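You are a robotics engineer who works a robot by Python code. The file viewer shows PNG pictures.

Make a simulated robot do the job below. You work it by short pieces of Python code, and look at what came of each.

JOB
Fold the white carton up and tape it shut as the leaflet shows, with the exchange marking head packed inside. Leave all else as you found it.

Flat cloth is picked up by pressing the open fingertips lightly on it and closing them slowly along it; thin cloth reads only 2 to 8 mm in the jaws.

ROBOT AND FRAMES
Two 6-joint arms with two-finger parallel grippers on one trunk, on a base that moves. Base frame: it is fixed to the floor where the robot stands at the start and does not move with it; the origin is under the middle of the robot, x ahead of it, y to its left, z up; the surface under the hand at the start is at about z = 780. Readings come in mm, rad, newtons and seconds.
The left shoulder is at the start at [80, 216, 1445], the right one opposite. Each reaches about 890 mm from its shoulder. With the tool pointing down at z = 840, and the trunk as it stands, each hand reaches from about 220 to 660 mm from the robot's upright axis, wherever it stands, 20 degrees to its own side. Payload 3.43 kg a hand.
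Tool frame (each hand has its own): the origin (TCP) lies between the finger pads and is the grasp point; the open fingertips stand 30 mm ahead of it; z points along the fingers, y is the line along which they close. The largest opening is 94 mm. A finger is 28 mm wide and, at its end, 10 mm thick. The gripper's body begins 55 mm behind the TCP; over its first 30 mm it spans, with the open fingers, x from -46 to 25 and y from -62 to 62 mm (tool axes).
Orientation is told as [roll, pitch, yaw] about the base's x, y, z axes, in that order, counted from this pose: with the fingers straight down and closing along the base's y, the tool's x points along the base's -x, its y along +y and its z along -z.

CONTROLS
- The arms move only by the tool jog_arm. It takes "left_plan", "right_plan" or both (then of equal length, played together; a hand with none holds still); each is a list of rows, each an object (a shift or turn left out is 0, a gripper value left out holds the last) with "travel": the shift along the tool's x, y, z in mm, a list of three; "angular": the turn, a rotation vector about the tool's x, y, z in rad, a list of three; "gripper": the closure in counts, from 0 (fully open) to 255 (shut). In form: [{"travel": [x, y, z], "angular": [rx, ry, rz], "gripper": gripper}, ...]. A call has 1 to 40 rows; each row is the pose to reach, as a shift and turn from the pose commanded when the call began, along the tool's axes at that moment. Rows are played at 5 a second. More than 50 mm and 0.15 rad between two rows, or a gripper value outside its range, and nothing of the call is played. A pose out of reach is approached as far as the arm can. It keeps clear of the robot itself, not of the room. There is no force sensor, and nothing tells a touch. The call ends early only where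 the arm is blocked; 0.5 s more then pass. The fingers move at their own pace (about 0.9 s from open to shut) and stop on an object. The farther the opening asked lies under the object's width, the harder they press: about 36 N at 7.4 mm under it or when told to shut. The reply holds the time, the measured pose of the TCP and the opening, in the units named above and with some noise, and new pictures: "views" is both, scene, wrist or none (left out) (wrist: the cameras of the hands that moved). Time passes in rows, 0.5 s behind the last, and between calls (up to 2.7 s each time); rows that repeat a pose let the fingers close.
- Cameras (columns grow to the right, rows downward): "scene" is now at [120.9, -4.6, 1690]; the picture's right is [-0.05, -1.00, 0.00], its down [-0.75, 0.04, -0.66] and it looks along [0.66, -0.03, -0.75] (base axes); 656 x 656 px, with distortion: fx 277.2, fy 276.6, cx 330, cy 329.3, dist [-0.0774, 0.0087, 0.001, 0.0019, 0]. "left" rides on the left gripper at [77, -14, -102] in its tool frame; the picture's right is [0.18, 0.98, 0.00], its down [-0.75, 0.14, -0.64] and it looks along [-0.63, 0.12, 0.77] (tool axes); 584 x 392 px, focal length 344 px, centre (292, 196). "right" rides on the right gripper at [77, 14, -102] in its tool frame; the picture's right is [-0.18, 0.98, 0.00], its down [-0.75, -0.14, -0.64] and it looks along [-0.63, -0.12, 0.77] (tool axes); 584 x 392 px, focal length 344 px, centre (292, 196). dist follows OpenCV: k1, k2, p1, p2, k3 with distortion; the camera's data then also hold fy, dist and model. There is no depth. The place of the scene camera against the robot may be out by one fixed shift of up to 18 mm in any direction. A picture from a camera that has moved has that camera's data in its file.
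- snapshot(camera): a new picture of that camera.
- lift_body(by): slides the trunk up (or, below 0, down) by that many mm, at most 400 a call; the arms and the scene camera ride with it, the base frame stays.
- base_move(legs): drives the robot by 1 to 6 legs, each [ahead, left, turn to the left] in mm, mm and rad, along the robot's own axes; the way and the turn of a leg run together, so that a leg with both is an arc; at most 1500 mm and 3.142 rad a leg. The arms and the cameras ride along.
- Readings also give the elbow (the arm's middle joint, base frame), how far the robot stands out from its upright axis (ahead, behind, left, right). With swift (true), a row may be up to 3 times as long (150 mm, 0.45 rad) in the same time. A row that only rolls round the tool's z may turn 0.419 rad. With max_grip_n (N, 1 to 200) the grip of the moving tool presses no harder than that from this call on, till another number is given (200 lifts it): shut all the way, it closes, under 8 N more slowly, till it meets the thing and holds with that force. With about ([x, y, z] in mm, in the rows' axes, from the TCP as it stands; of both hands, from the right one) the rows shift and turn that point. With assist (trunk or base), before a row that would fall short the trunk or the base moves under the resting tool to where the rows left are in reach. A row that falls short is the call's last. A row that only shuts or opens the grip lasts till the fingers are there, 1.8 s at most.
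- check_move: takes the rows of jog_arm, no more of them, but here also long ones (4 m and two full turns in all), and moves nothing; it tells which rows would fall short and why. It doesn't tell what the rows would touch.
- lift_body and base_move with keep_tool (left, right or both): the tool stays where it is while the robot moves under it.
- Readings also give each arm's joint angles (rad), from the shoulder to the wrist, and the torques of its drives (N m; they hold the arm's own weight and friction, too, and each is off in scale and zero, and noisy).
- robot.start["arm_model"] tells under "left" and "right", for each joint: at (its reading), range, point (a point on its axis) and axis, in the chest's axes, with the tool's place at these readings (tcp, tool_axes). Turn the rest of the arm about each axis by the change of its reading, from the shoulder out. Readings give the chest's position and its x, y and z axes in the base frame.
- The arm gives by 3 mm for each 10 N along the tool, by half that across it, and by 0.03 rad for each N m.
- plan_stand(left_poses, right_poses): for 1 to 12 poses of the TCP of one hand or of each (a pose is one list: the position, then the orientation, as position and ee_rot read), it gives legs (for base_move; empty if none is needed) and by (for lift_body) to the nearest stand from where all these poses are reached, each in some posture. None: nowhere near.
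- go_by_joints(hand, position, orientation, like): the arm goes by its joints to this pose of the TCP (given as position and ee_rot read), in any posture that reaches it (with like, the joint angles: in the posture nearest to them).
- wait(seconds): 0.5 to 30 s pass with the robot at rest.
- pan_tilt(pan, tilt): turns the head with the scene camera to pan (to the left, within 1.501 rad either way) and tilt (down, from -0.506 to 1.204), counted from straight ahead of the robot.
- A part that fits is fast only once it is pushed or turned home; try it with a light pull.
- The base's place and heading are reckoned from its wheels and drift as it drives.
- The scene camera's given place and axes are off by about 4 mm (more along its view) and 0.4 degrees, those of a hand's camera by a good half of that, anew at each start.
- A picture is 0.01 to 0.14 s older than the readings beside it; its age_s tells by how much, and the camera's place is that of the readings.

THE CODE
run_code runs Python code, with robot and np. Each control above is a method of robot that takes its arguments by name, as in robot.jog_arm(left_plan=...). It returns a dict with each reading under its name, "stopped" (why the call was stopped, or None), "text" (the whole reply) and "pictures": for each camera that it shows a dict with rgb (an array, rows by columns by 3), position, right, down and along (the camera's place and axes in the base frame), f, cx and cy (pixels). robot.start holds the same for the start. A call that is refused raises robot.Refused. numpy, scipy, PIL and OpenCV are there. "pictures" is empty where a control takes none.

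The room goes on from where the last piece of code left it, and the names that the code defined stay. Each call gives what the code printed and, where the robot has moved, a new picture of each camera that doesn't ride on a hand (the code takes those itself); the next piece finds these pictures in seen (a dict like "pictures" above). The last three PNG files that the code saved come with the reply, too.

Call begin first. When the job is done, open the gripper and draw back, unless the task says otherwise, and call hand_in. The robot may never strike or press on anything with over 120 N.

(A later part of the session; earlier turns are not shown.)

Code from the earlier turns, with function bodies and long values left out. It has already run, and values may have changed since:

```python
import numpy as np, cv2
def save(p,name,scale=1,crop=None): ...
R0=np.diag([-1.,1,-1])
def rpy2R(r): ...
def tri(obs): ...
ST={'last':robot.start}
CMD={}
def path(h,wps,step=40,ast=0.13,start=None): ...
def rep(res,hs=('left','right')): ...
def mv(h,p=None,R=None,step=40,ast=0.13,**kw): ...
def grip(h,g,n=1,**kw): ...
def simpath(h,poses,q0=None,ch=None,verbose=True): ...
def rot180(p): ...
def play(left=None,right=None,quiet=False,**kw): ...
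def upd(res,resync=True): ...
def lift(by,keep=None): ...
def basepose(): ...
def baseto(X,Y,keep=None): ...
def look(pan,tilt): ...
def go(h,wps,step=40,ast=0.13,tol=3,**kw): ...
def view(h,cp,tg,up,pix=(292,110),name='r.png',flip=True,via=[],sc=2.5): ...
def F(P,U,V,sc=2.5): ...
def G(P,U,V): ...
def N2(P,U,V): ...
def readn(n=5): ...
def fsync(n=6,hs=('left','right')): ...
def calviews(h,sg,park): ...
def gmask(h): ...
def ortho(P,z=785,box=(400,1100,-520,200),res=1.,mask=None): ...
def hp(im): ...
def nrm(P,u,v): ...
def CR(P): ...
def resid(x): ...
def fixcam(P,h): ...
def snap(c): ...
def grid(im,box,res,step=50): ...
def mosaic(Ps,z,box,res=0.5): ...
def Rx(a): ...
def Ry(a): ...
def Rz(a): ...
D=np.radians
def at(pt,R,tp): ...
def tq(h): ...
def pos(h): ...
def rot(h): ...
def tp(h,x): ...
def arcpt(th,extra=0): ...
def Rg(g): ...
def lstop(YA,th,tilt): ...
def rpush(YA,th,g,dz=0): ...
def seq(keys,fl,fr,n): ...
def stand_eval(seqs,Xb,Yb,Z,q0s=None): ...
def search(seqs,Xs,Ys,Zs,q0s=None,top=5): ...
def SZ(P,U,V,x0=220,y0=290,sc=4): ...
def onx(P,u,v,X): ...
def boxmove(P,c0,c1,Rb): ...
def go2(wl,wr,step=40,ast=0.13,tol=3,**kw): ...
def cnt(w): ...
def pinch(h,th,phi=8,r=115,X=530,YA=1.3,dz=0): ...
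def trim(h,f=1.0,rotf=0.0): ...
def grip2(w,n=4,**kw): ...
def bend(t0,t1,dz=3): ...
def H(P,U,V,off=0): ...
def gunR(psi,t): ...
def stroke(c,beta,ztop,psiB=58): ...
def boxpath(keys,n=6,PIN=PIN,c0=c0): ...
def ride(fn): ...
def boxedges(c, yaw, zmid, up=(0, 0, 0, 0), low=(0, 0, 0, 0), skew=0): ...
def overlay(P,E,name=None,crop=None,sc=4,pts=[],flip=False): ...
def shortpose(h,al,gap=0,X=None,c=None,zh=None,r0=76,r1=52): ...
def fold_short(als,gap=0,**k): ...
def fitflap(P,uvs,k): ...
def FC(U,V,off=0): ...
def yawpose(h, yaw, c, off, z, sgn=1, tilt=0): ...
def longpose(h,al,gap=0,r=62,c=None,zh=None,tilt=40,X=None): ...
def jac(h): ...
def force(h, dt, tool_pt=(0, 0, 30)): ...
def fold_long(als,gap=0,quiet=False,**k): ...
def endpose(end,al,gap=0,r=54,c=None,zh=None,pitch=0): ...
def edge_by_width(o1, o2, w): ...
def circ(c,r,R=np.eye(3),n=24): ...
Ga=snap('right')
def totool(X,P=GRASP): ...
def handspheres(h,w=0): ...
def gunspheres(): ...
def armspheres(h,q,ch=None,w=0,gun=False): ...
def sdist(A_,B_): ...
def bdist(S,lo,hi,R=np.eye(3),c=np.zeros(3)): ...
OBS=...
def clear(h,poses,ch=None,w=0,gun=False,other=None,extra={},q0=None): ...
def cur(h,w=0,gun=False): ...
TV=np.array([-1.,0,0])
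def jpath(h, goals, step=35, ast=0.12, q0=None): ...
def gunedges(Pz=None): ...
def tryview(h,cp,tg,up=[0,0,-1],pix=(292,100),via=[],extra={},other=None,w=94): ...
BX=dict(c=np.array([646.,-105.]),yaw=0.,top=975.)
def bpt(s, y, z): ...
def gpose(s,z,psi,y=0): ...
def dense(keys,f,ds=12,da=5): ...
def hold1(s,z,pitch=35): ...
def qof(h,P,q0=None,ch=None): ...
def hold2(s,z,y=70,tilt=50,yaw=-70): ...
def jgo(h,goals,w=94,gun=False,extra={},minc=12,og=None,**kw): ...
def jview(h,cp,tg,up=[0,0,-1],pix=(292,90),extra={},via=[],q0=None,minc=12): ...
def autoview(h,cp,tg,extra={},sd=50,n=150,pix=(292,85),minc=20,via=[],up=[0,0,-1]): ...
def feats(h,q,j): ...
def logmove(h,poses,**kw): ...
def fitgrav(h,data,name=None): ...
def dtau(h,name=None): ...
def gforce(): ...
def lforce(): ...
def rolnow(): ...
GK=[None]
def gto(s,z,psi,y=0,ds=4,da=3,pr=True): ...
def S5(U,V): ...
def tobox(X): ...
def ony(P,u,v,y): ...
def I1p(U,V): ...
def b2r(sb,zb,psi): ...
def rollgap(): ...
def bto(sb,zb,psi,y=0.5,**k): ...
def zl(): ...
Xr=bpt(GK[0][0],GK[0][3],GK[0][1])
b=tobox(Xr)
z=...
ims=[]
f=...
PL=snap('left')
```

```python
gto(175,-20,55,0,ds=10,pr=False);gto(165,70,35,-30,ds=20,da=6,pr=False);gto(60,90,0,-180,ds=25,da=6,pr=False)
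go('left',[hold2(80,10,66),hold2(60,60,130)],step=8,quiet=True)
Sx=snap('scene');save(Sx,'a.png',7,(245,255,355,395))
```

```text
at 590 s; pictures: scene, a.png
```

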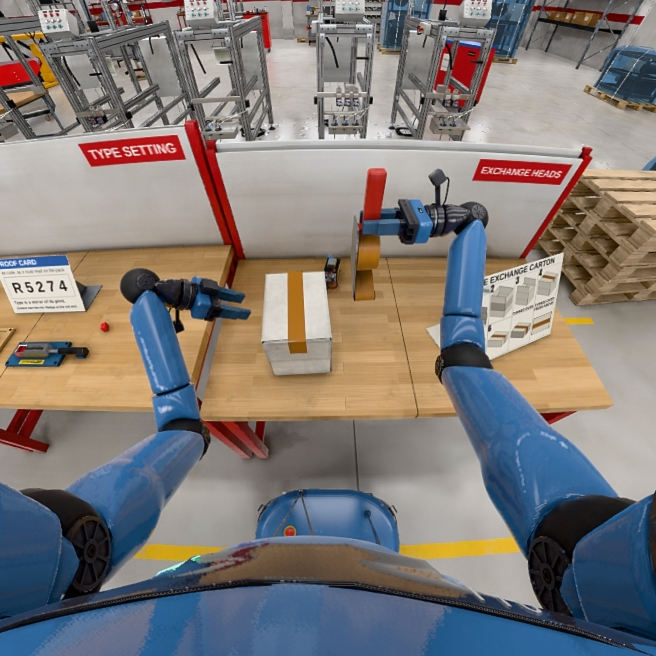

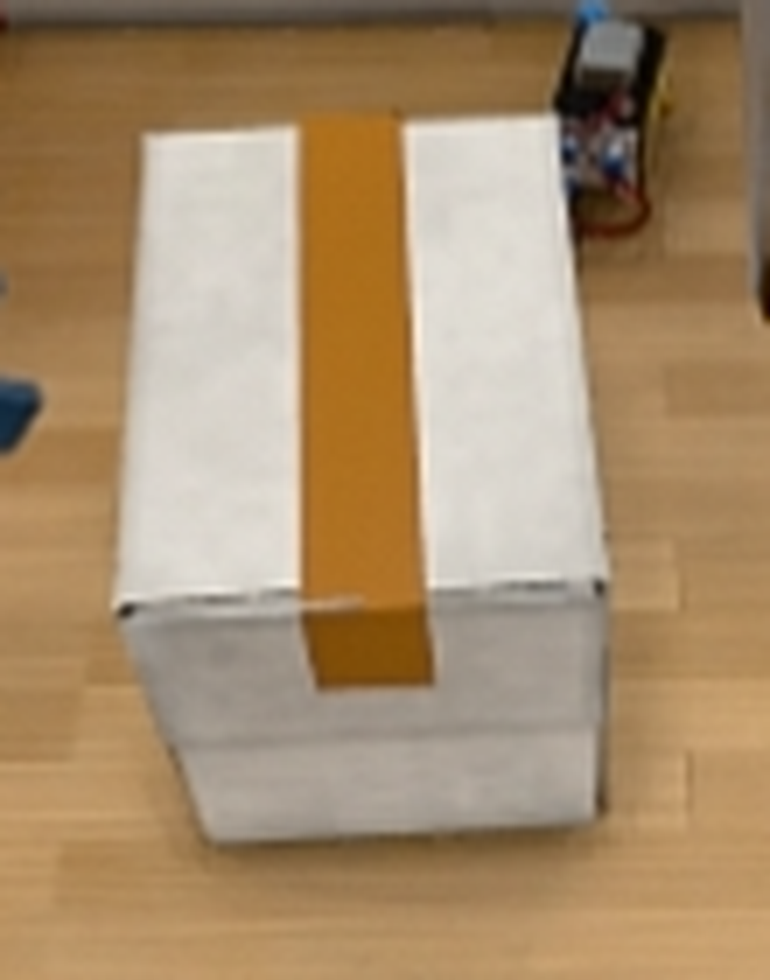

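```python
ride(lambda:baseto(124,-190))
CART={'carton':([525,-205,780],[802,8,976])}
jgo('right',[([700,-290,1230],gunR(0,TV)),([740,-393,1010],rpy2R([0,-0.35,0]),np.array([-0.03,0.45,1.75,0,-1.85,0.03]))],extra=CART)
trim('right',0.6)
go('right',[([765,-393,900],R0),([770,-393,835],R0)],step=20)
P=snap('right');save(np.hstack([rot180(x)[100:,100:484] for x in (Ga,P)]),'a.png',1.5)
```

```text
chest [ 125.182 -189.077 1340.4  ] heading -0.014999999999999958
 right p=[ 737.003 -391.471 1009.3  ] rpy=[ 0.007 -0.351  0.002] w=26.3 err=[-2.997  1.529 -0.7  ] aerr=[ 0.007 -0.001  0.004] q=[-0.035, 0.463, 0.0, 1.784, -0.002, -1.894, 0.021]
 right p=[ 769.624 -392.105  833.9  ] rpy=[0.007 0.002 0.002] w=26.4 err=[-0.376  0.895 -1.1  ] aerr=[0.007 0.002 0.002] q=[-0.03, 0.656, 0.0, 0.918, 0.009, -1.576, 0.017]
at 600 s; pictures: scene, a.png
```

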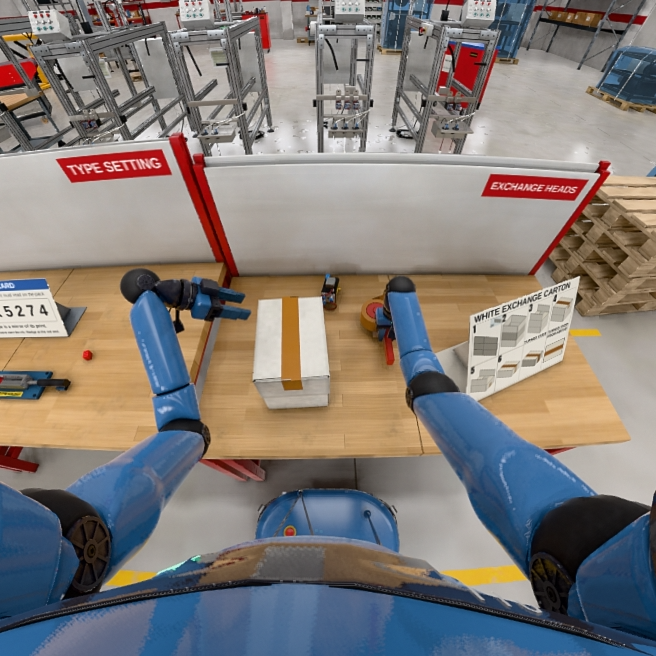

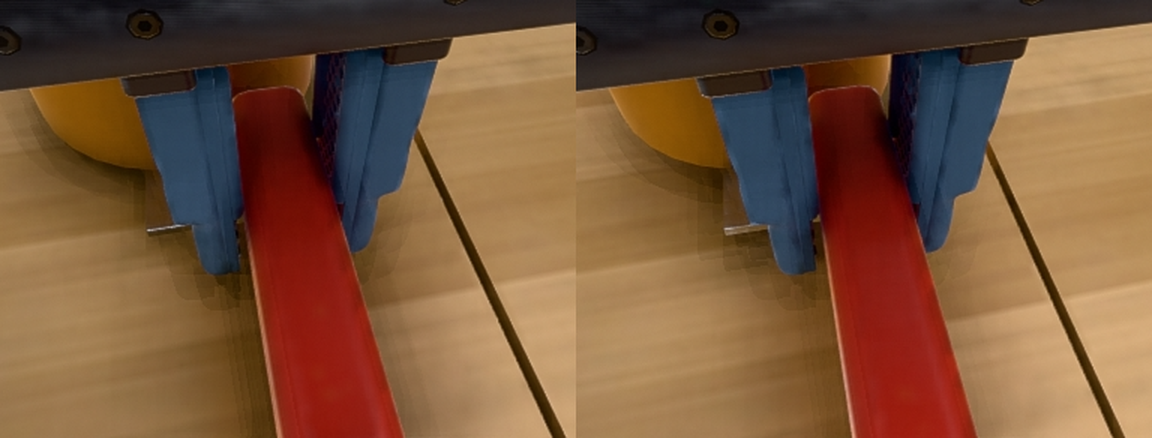

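```python
go('right',[([770,-393,824],R0)],step=4,quiet=True)
for z in (822,821,820):
    mv('right',[770,-393,z],quiet=True);print(pos('right'),tq('right'))
grip('right',cnt(55),n=4,quiet=True);ST['gun']=False
go('right',[([770,-393,900],R0)],step=15,quiet=True);G3=snap('right')
grip('right',0,n=3,quiet=True)
H1=autoview('right',[800,-300,1010],[990,-215,820],extra=CART,sd=25,pix=(292,100));save(rot180(H1),'a.png',2.5)
```

```text
[ 768.955 -391.181  822.4  ] [ 0.4  21.15  8.57  0.19  0.19 -0.01]
[ 770.044 -393.165  822.   ] [ 0.26 21.78  8.65  0.2   0.33 -0.05]
[ 769.287 -390.757  820.8  ] [-0.36 21.25  8.42  0.15  0.28  0.03]
camera at [ 793.676 -305.62  1012.788]
at 610 s; pictures: scene, a.png
```

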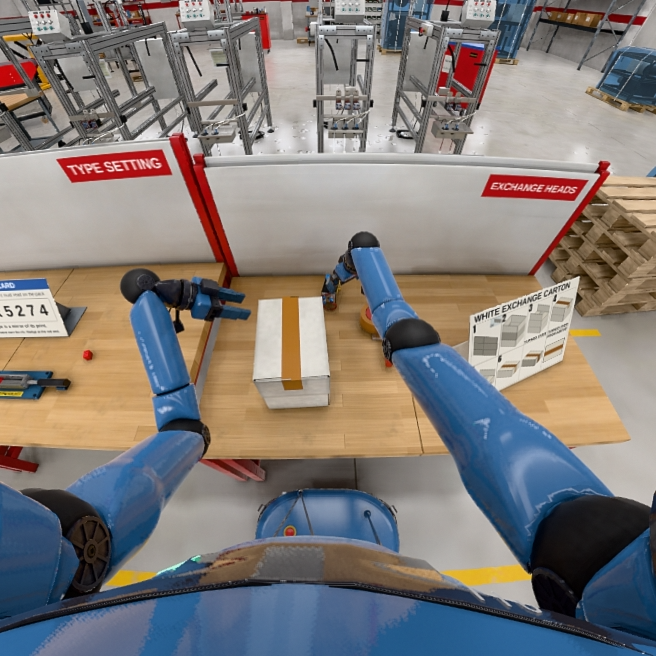

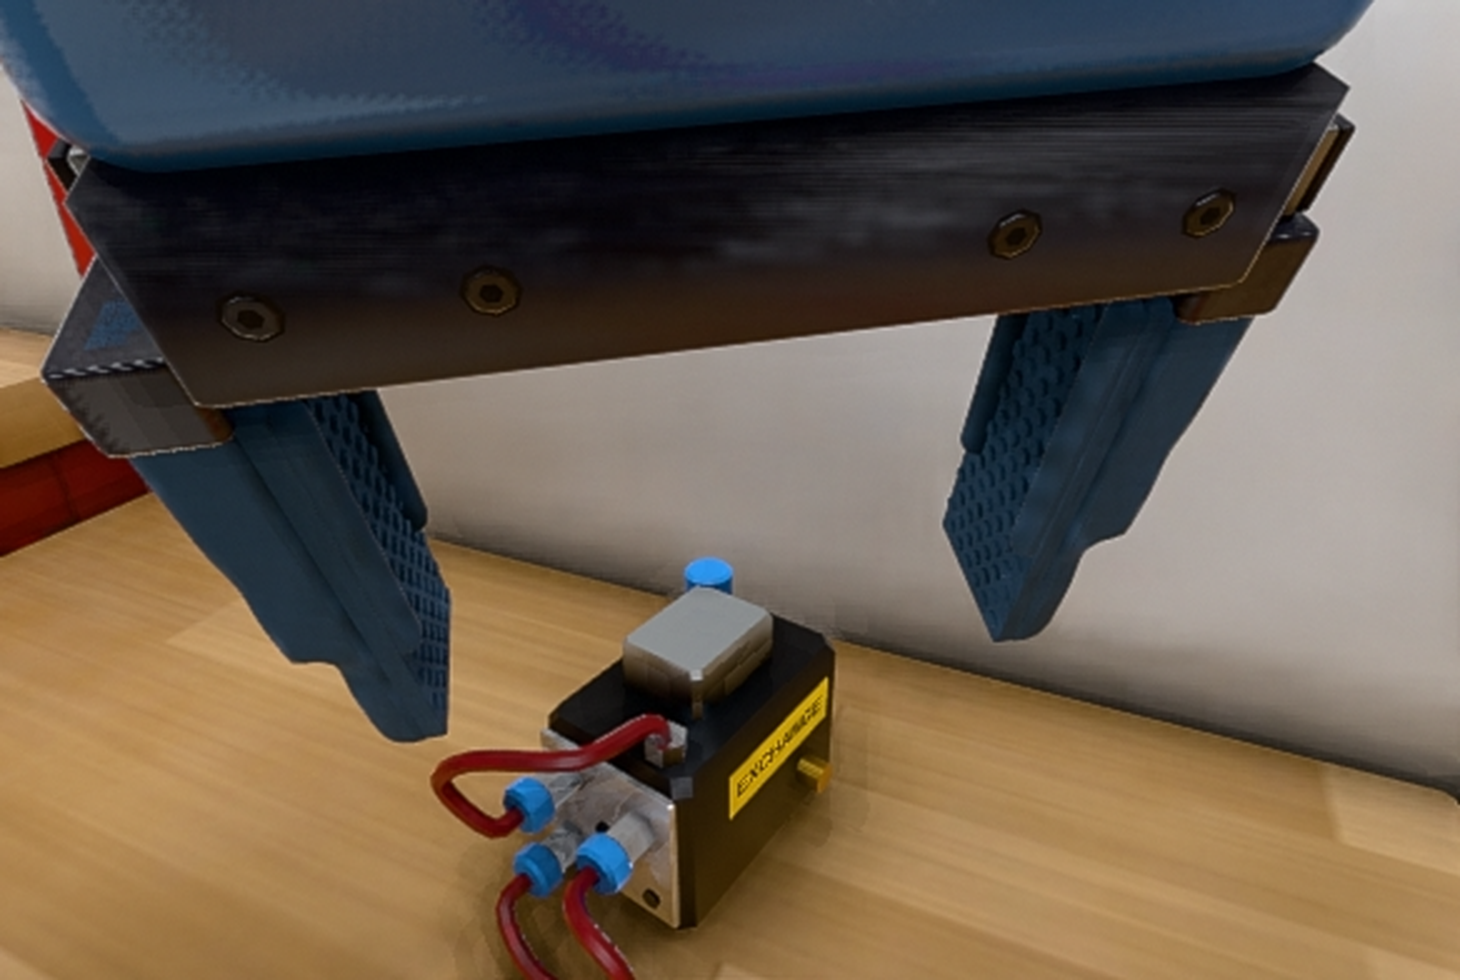

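```python
H2=autoview('right',[790,-200,1060],[990,-215,820],extra=CART,sd=20,pix=(292,100));save(rot180(H2),'a.png',2.5)
```

```text
camera at [ 774.115 -182.294 1055.814]
at 611 s; pictures: scene, a.png
```

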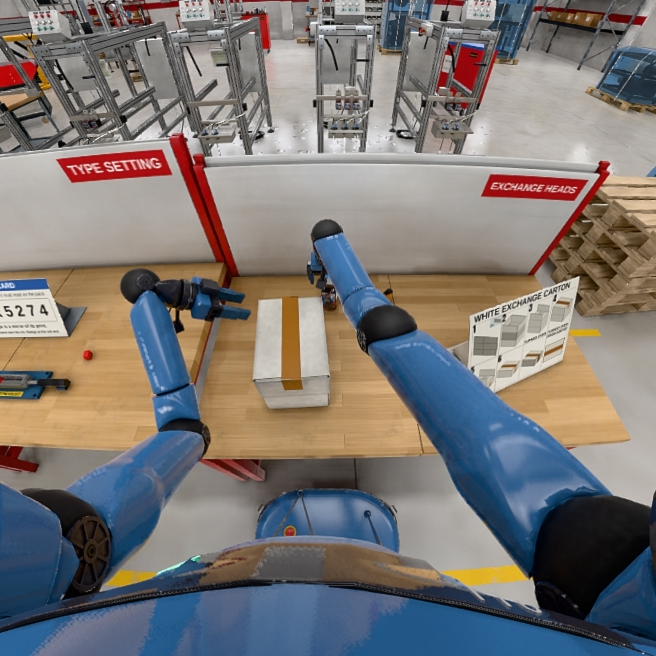

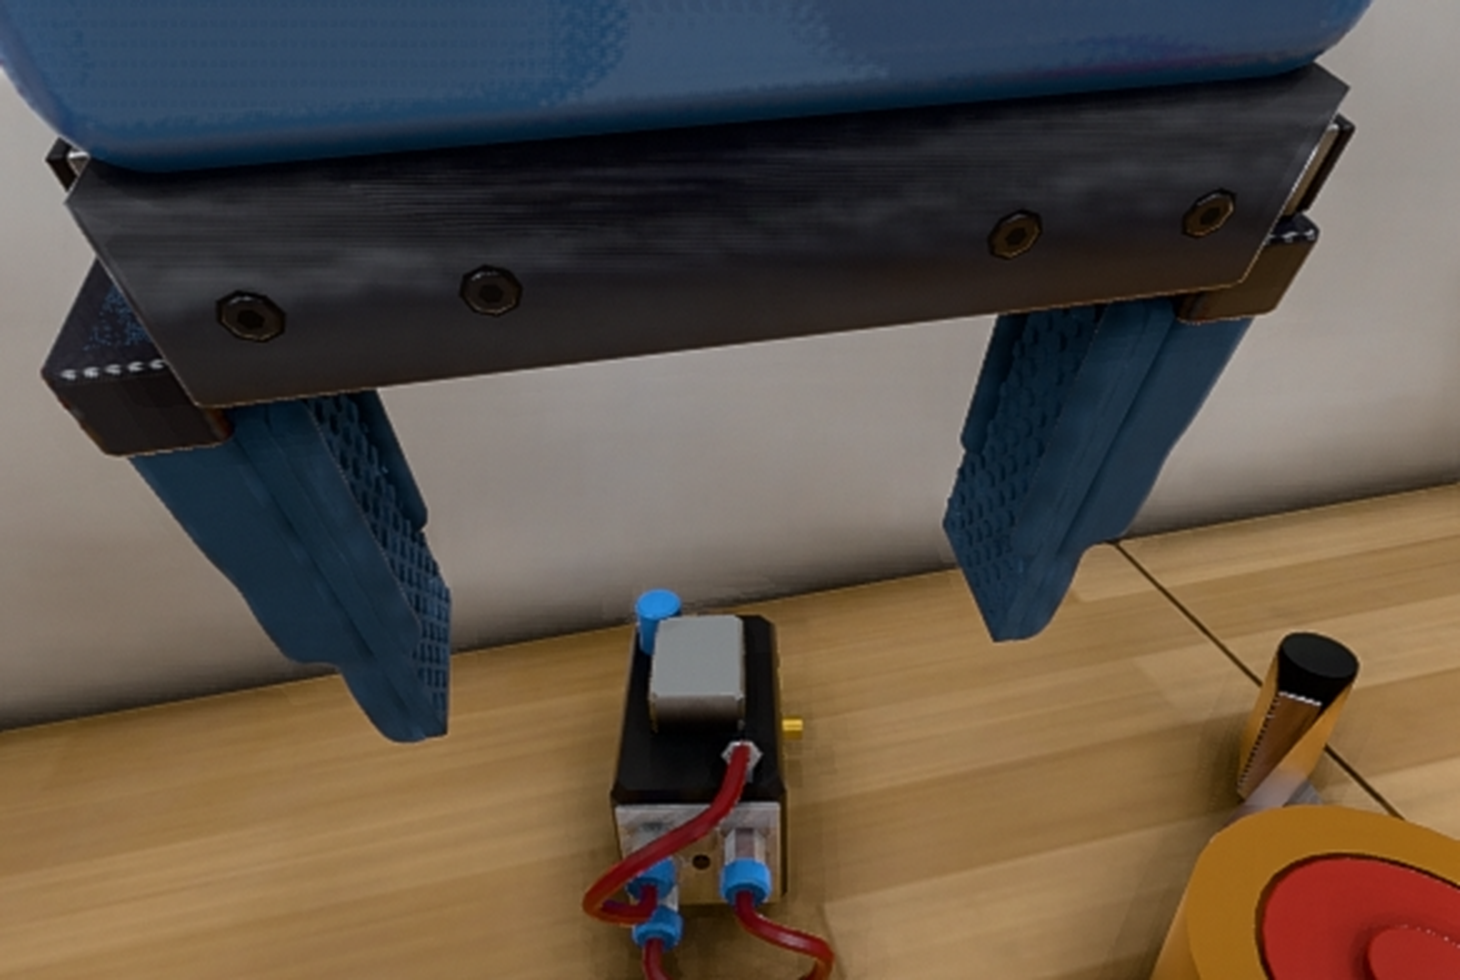

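```python
HP_={}
for n,(a,b) in dict(cap=((709,571),(659,603)),plateTR=((674,803),(780,803)),plateTL=((542,735),(616,806)),pin=((824,779),(800,725)),farR=((833,645),(776,622)),gray=((697,672),(743,696)),plateBR=((679,926),(777,901))).items():
    X,e=tri([F(H1,*a),F(H2,*b)]);HP_[n]=X;print(n,X,np.round(e,1))
def flippose(h,c,z,yaw,ang,tilt,sq,half=93.):
    sg=1 if h=='left' else -1
    zt=np.array([0,-sg,0.]);xt=np.array([0,0,-1.]);R=np.stack([xt,np.cross(zt,xt),zt],1)
    Rb=Ry(D(ang));R=Rb@R;pt=Rb@np.array([0,sg*(half-sq),-14.])
    R=Rx(sg*D(tilt))@R
    return at(np.array([c[0],c[1],z])+Rz(yaw)@pt,Rz(yaw)@R,[14,0,30])
print(flippose('left',[650,-100],832,0,180,25,0)[1][:,2],flippose('right',[650,-100],832,0,180,25,0)[1][:,2])
def flipseq(h,c,yaw,sq=0,c2=(640,-100)):
    keys=[(c[0],c[1],925,yaw,0,0),(c[0],c[1],1005,yaw,0,0),(c2[0],c2[1],1005,0,90,0),(c2[0],c2[1],1005,0,180,0),(c2[0],c2[1],940,0,180,25),(c2[0],c2[1],829,0,180,25)]
    return dense(keys,lambda x,y,z,yw,a,t:flippose(h,(x,y),z,yw,a,t,sq),15,6)
for Xb,Z in ((20,1300),(60,1300),(60,1380),(100,1340)):
    ch=(np.array([Xb,-97,Z*1.]),np.eye(3));print(Xb,Z)
    for h in ('left','right'):
        ps=flipseq(h,(663,-97.5),0.072);q=qof(h,ps[0],np.array([0.2,0.4,1.5,1.5,-1.7,-1.3]),ch)
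        r=clear(h,ps,ch,w=94,q0=q,extra={'gun':([664,-435,780],[970,-308,841])});print('   ',q,r[3][-1])
```

```text
cap [1018.83  -196.891  857.06 ] [0.2 0.2]
plateTR [ 942.442 -222.658  833.977] [0.3 0.3]
plateTL [ 952.819 -173.056  832.006] [1.5 1.5]
pin [1004.95  -246.181  795.673] [0.7 0.7]
farR [1021.883 -241.028  837.045] [0.3 0.3]
gray [ 967.752 -217.129  856.95 ] [0.5 0.5]
plateBR [ 944.385 -221.612  781.175] [0.1 0.1]
[ 0.    -0.906 -0.423] [ 0.     0.906 -0.423]
20 1300
left n=50 worst=0.0 margin=0.20 jump=0.10 min|q5|=1.64 {'bench': (39, 49), 'lbench': (24, 49)}
    [ 0.203  0.635  0.759  1.548 -1.7   -1.749] [ 0.171  0.636  0.729  1.108 -1.636  1.312]
ik fail right 18.858556361818 0.004126058452120965
right n=50 worst=1691.0 margin=0.00 jump=1.28 min|q5|=0.98 {'bench': (65, 0), 'gun': (8, 0)}
    [ 0.189  1.01   0.035  1.434 -1.798 -2.113] [ 0.241  2.164  0.035  1.274 -1.954 -3.002]
60 1300
left n=50 worst=0.0 margin=0.16 jump=0.10 min|q5|=1.70 {'bench': (39, 49), 'lbench': (24, 49)}
    [ 0.219  0.47   1.043  1.562 -1.717 -1.63 ] [ 0.184  0.465  1.023  1.117 -1.702  1.416]
right n=50 worst=0.0 margin=0.15 jump=0.11 min|q5|=1.71 {'bench': (39, 49), 'gun': (-4, 0)}
    [ 0.202  0.674  0.689  1.513 -1.839 -1.786] [ 0.196  0.469  1.016  1.115 -1.711  1.409]
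60 1380
left n=50 worst=0.0 margin=0.22 jump=0.17 min|q5|=1.52 {'bench': (39, 49), 'lbench': (24, 49)}
    [ 0.219  0.616  0.52   1.509 -1.704 -2.01 ] [ 0.184  0.64   0.44   1.102 -1.519  1.052]
ik fail right 32.4790076038246 0.009057062188399032
right n=50 worst=35.2 margin=0.00 jump=0.26 min|q5|=1.52 {'bench': (39, 49), 'gun': (6, 49)}
    [ 0.203  0.885  0.035  1.393 -1.791 -2.243] [ 0.196  0.651  0.419  1.097 -1.523  1.039]
100 1340
left n=50 worst=0.0 margin=0.17 jump=0.10 min|q5|=1.69 {'bench': (39, 49), 'lbench': (24, 49)}
    [ 0.237  0.36   1.088  1.55  -1.735 -1.695] [ 0.2    0.356  1.065  1.107 -1.686  1.35 ]
right n=50 worst=0.0 margin=0.15 jump=0.10 min|q5|=1.70 {'bench': (39, 49), 'gun': (-4, 0)}
    [ 0.218  0.544  0.789  1.501 -1.852 -1.819] [ 0.212  0.36   1.058  1.104 -1.696  1.342]
at 611 s; pictures: none, as the robot has not moved
```

```python
OBS['head']=([895,-255,780],[1035,-165,860]);OBS['ghandle']=([662,-405,780],[793,-379,829]);OBS['groll']=([796,-436,780],[970,-309,842])
jgo('right',[([760,-300,1080],rpy2R([0,-0.7,0.2])),([660,-420,1080],rpy2R([0,-0.6,0.3]))],extra=CART,quiet=True)
grip('left',0,n=3,quiet=True)
ride(lambda:baseto(85,-97));ride(lambda:lift(-30));rep(ST['last'])
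Sx=snap('scene');overlay(Sx,boxedges(BX['c'],BX['yaw'],921,(92,92,90,90)),'a.png',(270,270,390,420),6)
```

```text
chest [  86.13   -98.468 1340.8  ] heading -0.006999999999999951
chest [  83.148  -95.83  1313.   ] heading -0.006999999999999951
 left p=[ 655.896  126.793 1033.6  ] rpy=[-0.002 -0.875 -1.146] w=94.0 err=[-0.241  0.564 -1.376] aerr=[-0.003  0.     0.001] q=[0.347, 0.417, 0.0, 1.827, 0.956, -1.93, -0.981]
 right p=[ 619.771 -325.824 1050.5  ] rpy=[ 0.006 -0.605  0.305] w=94.2 err=[ 0.258  0.668 -0.45 ] aerr=[ 0.006 -0.003  0.007] q=[0.136, 0.3, 0.0, 2.243, 0.278, -1.976, -0.267]
at 618 s; pictures: scene, a.png
```

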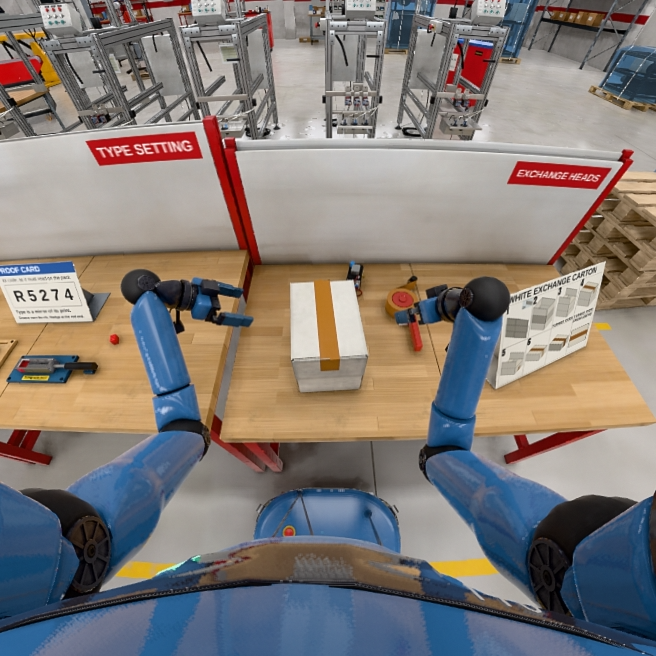

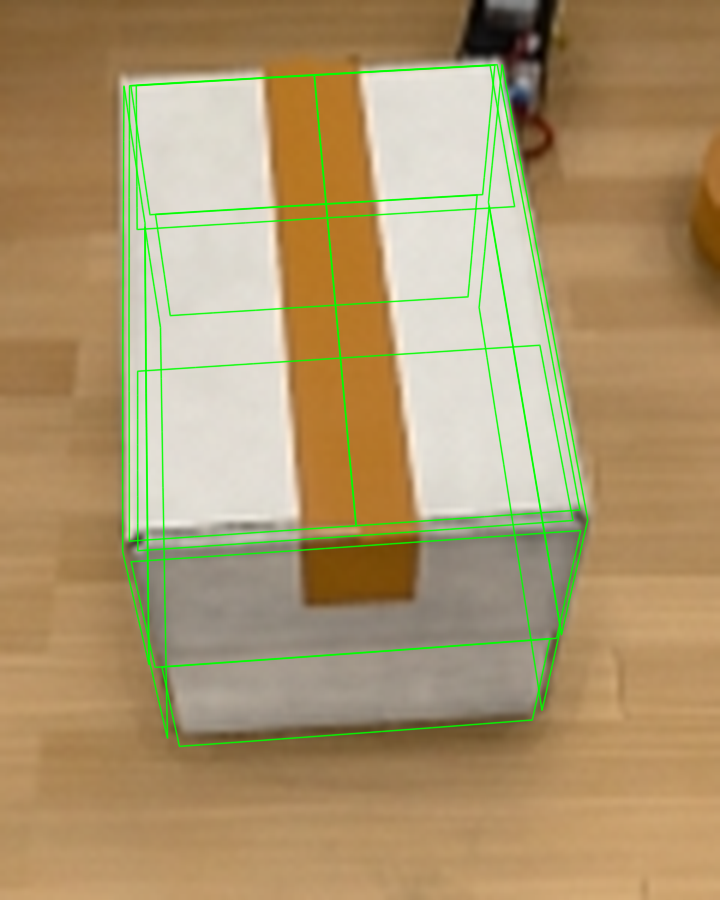

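```python
FC_=(666,-97);FY=0.072
CART={'carton':([-133,-93,780],[133,93,976],Rz(FY),np.array([FC_[0],FC_[1],0]))}
qs=np.array([0.2,0.4,1.3,1.3,-1.7,-1.6])
for h in ('left','right'):
    jgo(h,[flippose(h,FC_,975,FY,0,30,-50)+(qs,)],extra=CART,quiet=True);trim(h,0.6)
    pp=path(h,[flippose(h,FC_,950,FY,0,0,-16),flippose(h,FC_,925,FY,0,0,-12)],15,0.08);r=clear(h,pp,w=94,extra=CART);play(**{h:pp})
    trim(h,0.6)
go2([flippose('left',FC_,925,FY,0,0,-8)],[flippose('right',FC_,925,FY,0,0,-8)],quiet=True)
t0={h:tq(h) for h in CMD}
def gap(): return np.linalg.norm(tp('left',[0,0,30])-tp('right',[0,0,30]))
for sq in (-5,-3,-1,1,3,4.5,6,7.5):
    go2([flippose('left',FC_,925,FY,0,0,sq)],[flippose('right',FC_,925,FY,0,0,sq)],quiet=True)
    fs=[force(h,tq(h)-t0[h]) for h in ('left','right')];print(sq,fs,gap())
    if (fs[1][1]-fs[0][1])/2>12: break
SQ=sq
```

```text
left n=9 worst=0.0 margin=0.13 jump=0.07 min|q5|=1.75 {'bench': (43, 8), 'lbench': (23, 8), 'carton': (12, 8)}
 left p=[655.579  36.177 924.   ] rpy=[ 2.958 -1.566  1.823] w=94.0 err=[-0.709 -1.474 -1.   ] aerr=[-0.005 -0.001 -0.003] q=[0.258, 0.415, 0.0, 1.044, 1.555, -1.751, -1.686]
right n=9 worst=0.0 margin=0.05 jump=0.10 min|q5|=1.86 {'bench': (43, 8), 'ghandle': (24, 8), 'carton': (12, 8)}
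 right p=[ 677.904 -231.922  924.4  ] rpy=[ 2.794 -1.567 -1.144] w=94.2 err=[ 2.193 -0.272 -0.6  ] aerr=[0.003 0.002 0.007] q=[0.22, 0.656, 0.0, 0.641, 1.489, -1.869, -1.857]
-5 [array([ 0.31 , -0.267, -0.088]), array([ 0.123,  0.568, -0.056])] 196.28182385787505
-3 [array([ 0.848, -1.447, -0.243]), array([ 0.045, -0.026, -0.306])] 190.6310147040593
-1 [array([-0.312, -2.622,  0.064]), array([-0.115,  1.487, -0.312])] 189.37428245522491
1 [array([-0.978, -6.812, -0.282]), array([ 1.009,  6.247, -0.235])] 188.6996659941198
3 [array([ -0.859, -12.116,  -0.736]), array([-0.32 ,  8.968, -0.513])] 186.74663934676727
4.5 [array([ -0.529, -15.174,  -0.366]), array([ 0.133, 12.262, -0.246])] 186.75397799521468
at 631 s; pictures: scene
```

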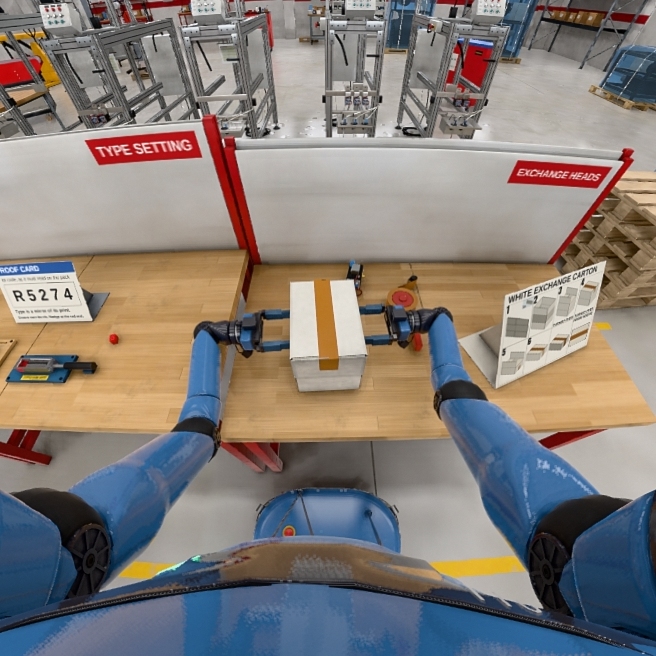

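```python
def flipmove(keys,sq,ds=12,da=5):
    P={h:dense(keys,lambda x,y,z,yw,a,t:flippose(h,(x,y),z,yw,a,t,sq),ds,da) for h in ('left','right')}
    assert len(P['left'])==len(P['right']) or True
    n=max(len(v) for v in P.values());k0,k1=np.array(keys[0],float),np.array(keys[1],float)
    P={h:[flippose(h,k[:2],k[2],k[3],k[4],k[5],sq) for k in (k0+(k1-k0)*t for t in np.arange(1,n+1)/n)] for h in P}
    for h in P:
        w=simpath(h,P[h],verbose=False)
        if w[0]>1: raise RuntimeError('reach')
    play(left=P['left'],right=P['right'],quiet=True)
    print(keys[1],'gap',round(gap(),1),[np.round(pos(h)-CMD[h][0],1) for h in P],tq('left')[0],tq('right')[0])
K=[(666,-97,925,FY,0,0),(666,-97,945,FY,0,0),(660,-97,1005,0.04,0,0),(645,-100,1005,0,45,0),(640,-100,1005,0,90,0)]
flipmove(K[0:2],SQ,6);Sa=snap('scene');flipmove(K[1:3],SQ);flipmove(K[2:4],SQ);flipmove(K[3:5],SQ)
save(np.hstack([overlay(P,[],crop=(250,250,410,420),sc=4) for P in (Sa,snap('scene'))]),'a.png')
```

```text
(666, -97, 945, 0.072, 0, 0) gap 187.1 [array([-0.1,  5.3, -1. ]), array([-0. , -4.8, -0.7])] -5.29 -6.38
(660, -97, 1005, 0.04, 0, 0) gap 187.4 [array([0.1, 5.7, 0.9]), array([-0.3, -4.7, -0.4])] -5.38 -6.4
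(645, -100, 1005, 0, 45, 0) gap 187.7 [array([ 0.1,  5.9, -0.6]), array([ 0.3, -4.8, -0.2])] -5.12 -5.95
(640, -100, 1005, 0, 90, 0) gap 185.2 [array([0.4, 3.7, 0.4]), array([ 0.8, -4.5, -1.3])] -4.91 -6.22
at 639 s; pictures: scene, a.png
```

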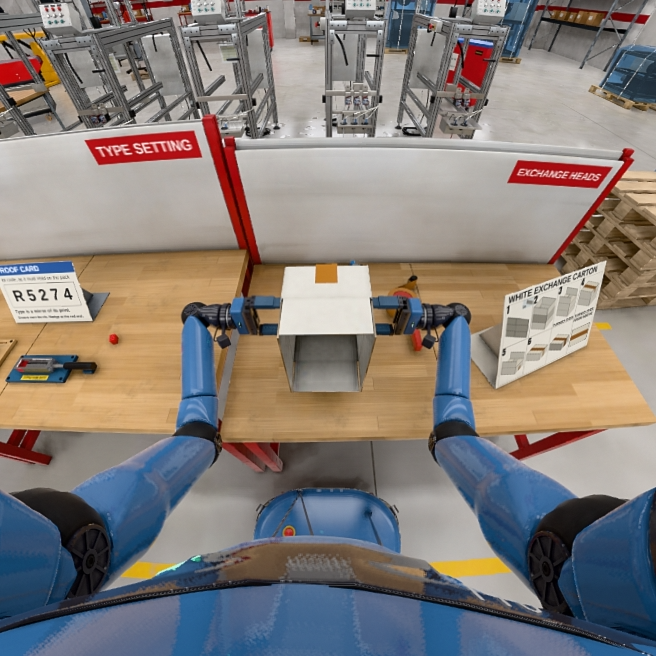

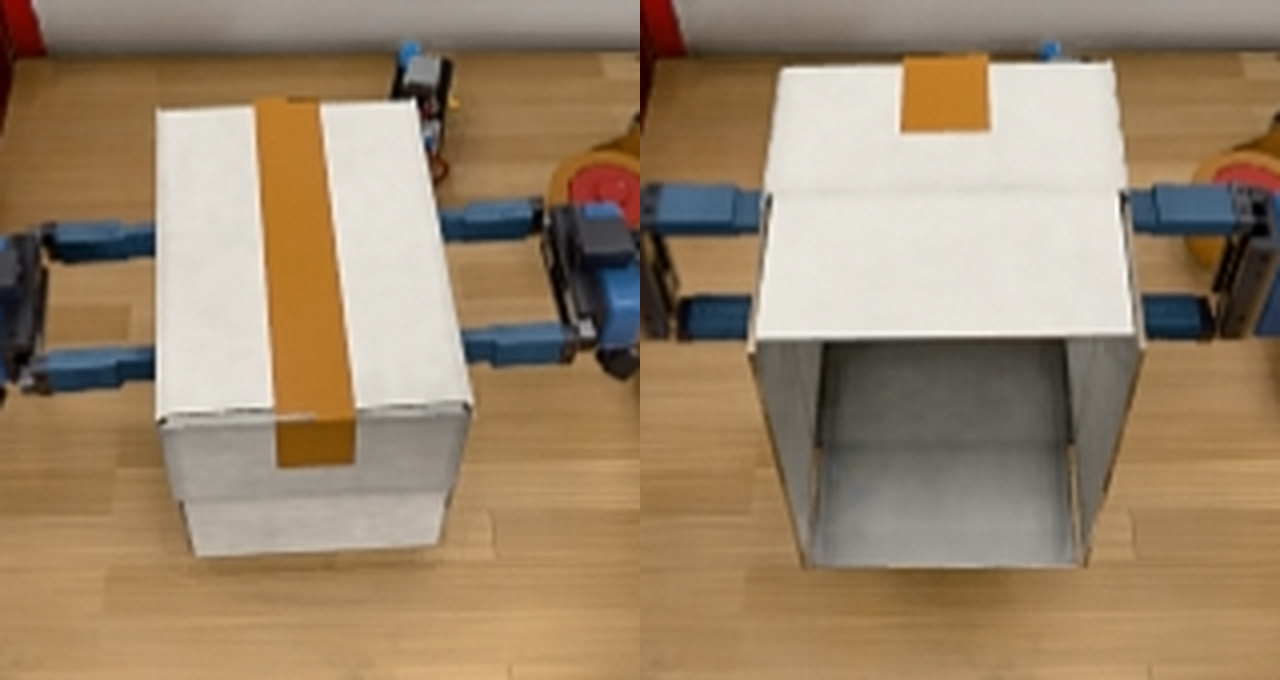

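```python
K=[K[-1],(640,-100,1005,0,135,0),(640,-100,1005,0,180,0),(640,-100,940,0,180,25),(640,-100,845,0,180,25)]
for i in range(4): flipmove(K[i:i+2],SQ,12,4)
Sa=snap('scene');overlay(Sa,boxedges((640,-100),0,845+3.7,(0,0,0,0),(90,90,90,90)),'a.png',(270,280,390,420),6)
```

```text
(640, -100, 1005, 0, 135, 0) gap 186.8 [array([-0.6,  5.3,  0.5]), array([ 0.5, -4.5, -1. ])] -3.74 -5.78
(640, -100, 1005, 0, 180, 0) gap 187.1 [array([ 0.1,  4.8, -0.1]), array([-0.5, -5.3, -0.1])] -3.75 -7.57
(640, -100, 940, 0, 180, 25) gap 197.9 [array([0.2, 4.5, 0.8]), array([ 1. , -4.7,  0.1])] -3.79 -6.66
(640, -100, 845, 0, 180, 25) gap 199.7 [array([-0.8,  5.7,  0.4]), array([-0.1, -5.2,  0.5])] -4.54 -6.57
at 648 s; pictures: scene, a.png
```

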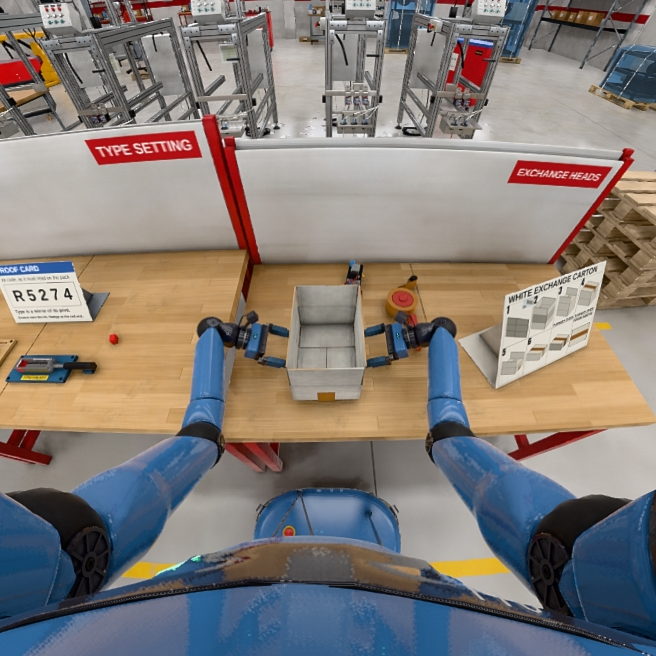

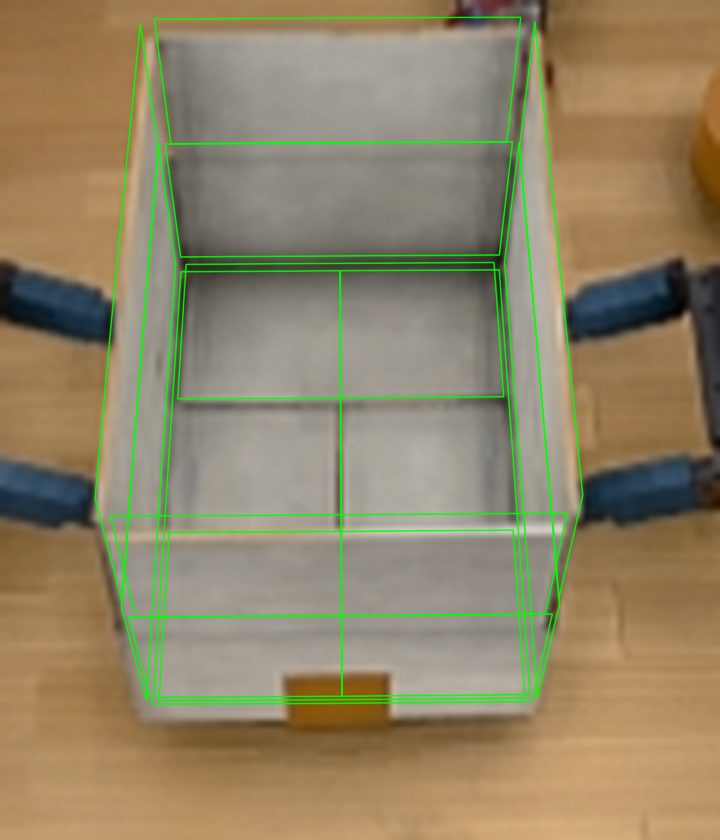

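```python
t1={h:tq(h) for h in CMD};zc=845
for z in (840,837,834,832,830,828,826):
    go2([flippose('left',(640,-100),z,0,180,25,SQ)],[flippose('right',(640,-100),z,0,180,25,SQ)],step=3,quiet=True)
    fs=[force(h,tq(h)-t1[h]) for h in ('left','right')];print(z,fs,pos('left')[2],pos('right')[2]);zc=z
    if fs[0][2]+fs[1][2]<-3: break
go2([flippose('left',(640,-100),zc,0,180,25,-15)],[flippose('right',(640,-100),zc,0,180,25,-15)],step=4,quiet=True)
go2([flippose('left',(640,-100),940,0,180,25,-40)],[flippose('right',(640,-100),940,0,180,25,-40)],step=20,quiet=True)
Sa=snap('scene');overlay(Sa,boxedges((634,-100),0,834,(0,0,0,0),(90,90,90,90)),'a.png',(270,280,390,420),6)
```

```text
840 [array([ 0.499, -0.496,  0.04 ]), array([-0.926, -0.029,  0.303])] 854.8999999999999 852.8999999999999
837 [array([ 0.665, -1.666, -0.124]), array([-1.446,  0.269,  0.429])] 852.3999999999999 849.0999999999999
834 [array([-0.275, -0.32 ,  0.514]), array([-0.749,  0.34 , -0.2  ])] 848.2999999999998 847.8999999999999
832 [array([-0.444, -1.452,  0.215]), array([-0.452,  1.263,  0.232])] 846.4999999999999 845.7999999999998
830 [array([-0.201, -0.402,  0.308]), array([-0.583,  0.111,  0.115])] 844.5999999999999 844.6999999999999
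828 [array([-0.034, -0.513,  0.085]), array([-0.789,  0.058, -0.298])] 841.9999999999999 841.9999999999999
826 [array([ 0.632, -1.31 , -1.829]), array([-1.157,  0.049, -3.287])] 842.4999999999999 841.7999999999998
at 656 s; pictures: scene, a.png
```

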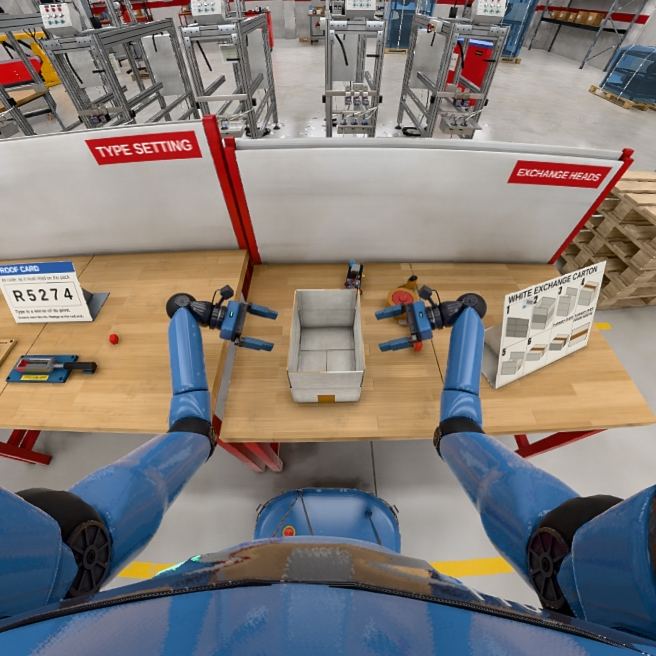

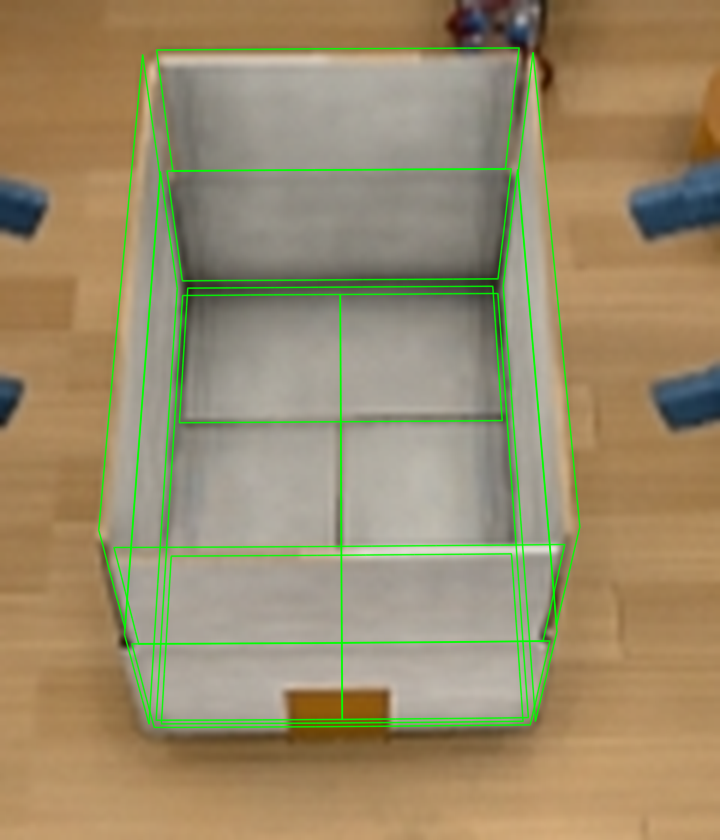

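```python
BC=np.array([633.,-100.]);CART={'carton':([BC[0]-133,BC[1]-93,780],[BC[0]+133,BC[1]+93,977])}
HY=-0.205;hu=np.array([np.cos(HY),np.sin(HY),0]);H0=np.array([947.3,-197.5,0])
def headgrasp(pitch,dz=0,u=35): return (H0+hu*u+[0,0,829+dz],Rz(HY)@Ry(-D(pitch))@R0)
OB2={k:v for k,v in OBS.items() if k!='head'}
for Xb,Yb,Z in ((140,-130,1230),(160,-130,1230),(160,-130,1280),(170,-130,1200)):
  for pitch in (25,35):
    ch=(np.array([Xb,Yb,Z*1.]),np.eye(3));ps=[headgrasp(pitch,dz) for dz in (120,60,0)];q=qof('right',ps[0],np.array([0,0.8,1,0,-1.2,0]),ch)
    print(Xb,Z,pitch,end=' ');r=clear('right',ps,ch,w=80,q0=q,extra=CART);print('    ',r[3][-1])
```

```text
ik fail right 20.00014519057069 0.008642897883416453
140 1230 25 right n=3 worst=52.4 margin=0.40 jump=0.08 min|q5|=1.10 {'bench': (30, 2), 'head': (-10, 2), 'groll': (41, 2), 'carton': (19, 2)}
     [-0.23   1.065  0.435 -0.177 -1.098  0.471]
140 1230 35 right n=3 worst=35.2 margin=0.02 jump=0.45 min|q5|=0.73 {'bench': (25, 2), 'head': (-13, 2), 'groll': (45, 2), 'carton': (6, 2)}
     [-0.249  1.206  0.059 -0.35  -0.732  0.637]
160 1230 25 right n=3 worst=31.9 margin=0.31 jump=0.11 min|q5|=1.10 {'bench': (25, 2), 'head': (-11, 2), 'groll': (43, 2), 'carton': (14, 2)}
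     [-0.237  1.058  0.435 -0.189 -1.096  0.487]
160 1230 35 right n=3 worst=6.7 margin=0.06 jump=0.51 min|q5|=0.75 {'bench': (20, 2), 'head': (-17, 2), 'groll': (46, 2), 'carton': (9, 2)}
     [-0.257  1.179  0.097 -0.376 -0.75   0.667]
ik fail right 7.351736767218594 0.003421525286171835
160 1280 25 right n=3 worst=51.4 margin=0.40 jump=0.08 min|q5|=1.03 {'bench': (32, 2), 'head': (-9, 2), 'groll': (43, 2), 'carton': (27, 2)}
     [-0.237  0.992  0.435 -0.184 -1.028  0.492]
160 1280 35 right n=3 worst=36.1 margin=0.00 jump=0.43 min|q5|=0.65 {'bench': (27, 2), 'head': (-14, 2), 'groll': (46, 2), 'carton': (13, 2)}
     [-0.257  1.141  0.035 -0.384 -0.651  0.688]
170 1200 25 right n=3 worst=9.5 margin=0.00 jump=0.45 min|q5|=0.91 {'bench': (32, 2), 'head': (-15, 2), 'groll': (49, 2), 'carton': (35, 2)}
     [-0.24   1.297  0.035 -0.226 -0.91   0.546]
170 1200 35 right n=3 worst=0.0 margin=0.59 jump=0.19 min|q5|=1.06 {'bench': (18, 2), 'head': (-18, 2), 'groll': (47, 2), 'carton': (-23, 2)}
     [-0.261  0.971  0.624 -0.301 -1.056  0.543]
at 656 s; pictures: none, as the robot has not moved
```

```python
import inspect
print(OBS); print(CART); print(ST)
P=snap('scene'); save(P['rgb'],'s.png') if False else None
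print(pos('left'),pos('right'))
```

```text
{'bench': ([397, -1100, 700], [1100, 195, 780.7]), 'lbench': ([385, 210, 770], [1100, 1500, 856]), 'panel': ([1095, -1100, 700], [1150, 1500, 1280]), 'leaflet': ([500, -1000, 780], [830, -585, 1030]), 'head': ([895, -255, 780], [1035, -165, 860]), 'ghandle': ([662, -405, 780], [793, -379, 829]), 'groll': ([796, -436, 780], [970, -309, 842])}
{'carton': ([np.float64(500.0), np.float64(-193.0), 780], [np.float64(766.0), np.float64(-7.0), 977])}
{'last': {'stopped': None, 'text': "time_s: 655.7\nleft_position: [595.8, 243.2, 955.0]\nleft_ee_rot: [0.008, 1.136, 1.861]\nleft_width: 94.0\nleft_joint angles: [0.283, 0.407, 0.0, 1.435, 1.199, -1.927, 1.717]\nleft_joint torques: [0.67, 15.85, -0.48, 6.72, 1.12, 0.23, -0.11]\nleft_elbow: [273.0, 252.2, 994.1]\nright_position: [687.7, -77.3, 954.7]\nright_ee_rot: [-0.003, 1.139, -1.291]\nright_width: 94.2\nright_joint angles: [0.278, 0.419, 0.0, 1.412, 1.201, -1.936, 1.7]\nright_joint torques: [-0.57, 15.3, -0.34, 6.22, 1.19, 0.16, -0.08]\nright_elbow: [424.6, -256.0, 995.0]\nleft joints allow a turn about the tool's z of: [4.712, -1.222]\nright joints allow a turn about the tool's z of: [1.222, -4.712]\ntrunk travel left (down, up): [-642.0, 198.0]\nrobot x, y, heading: [107.3, -68.4, 0.276]\nstands out: [620.0, 401.0, 408.0, 407.0]\nchest position: [106.1, -68.6, 1310.9]\nchest axes: [[0.9627, 0.2705, -0.0003], [-0.2705, 0.9627, -0.0001], [0.0002, 0.0001, 1.0]]\nhead pan, tilt: [-0.002, 0.948]", 'time_s': 655.7, 'left_position': array([640.011,  67.156, 955.   ]), 'left_ee_rot': array([0.008, 1.136, 1.578]), 'left_width': 94.0, 'left_joint angles': [0.283, 0.407, 0.0, 1.435, 1.199, -1.927, 1.717], 'left_joint torques': [0.67, 15.85, -0.48, 6.72, 1.12, 0.23, -0.11], 'left_elbow': array([332.564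, 165.936, 994.1  ]), 'right_position': array([ 638.76 , -266.257,  954.7  ]), 'right_ee_rot': array([-0.003,  1.139, -1.574]), 'right_width': 94.2, 'right_joint angles': [0.278, 0.419, 0.0, 1.412, 1.201, -1.936, 1.7], 'right_joint torques': [-0.57, 15.3, -0.34, 6.22, 1.19, 0.16, -0.08], 'right_elbow': array([ 336.225, -364.381,  995.   ]), "left joints allow a turn about the tool's z of": [4.712, -1.222], "right joints allow a turn about the tool's z of": [1.222, -4.712], 'trunk travel left (down, up)': [-642.0, 198.0], 'robot x, y, heading': [107.3, -68.4, 0.276], 'stands out': [620.0, 401.0, 408.0, 407.0], 'chest position': array([  82.724,  -95.498, 1310.9  ]), 'chest axes': array([[ 1.   , -0.009, -0.   ],
       [ 0.009,  1.   , -0.   ],
       [ 0.   ,  0.   ,  1.   ]]), 'head pan, tilt': [-0.002, 0.948], 'pictures': {}, 'W': True}, 'ok': False, 'gun': False}
[640.011  67.156 955.   ] [ 638.76  -266.257  954.7  ]
at 656 s; pictures: none, as the robot has not moved
```

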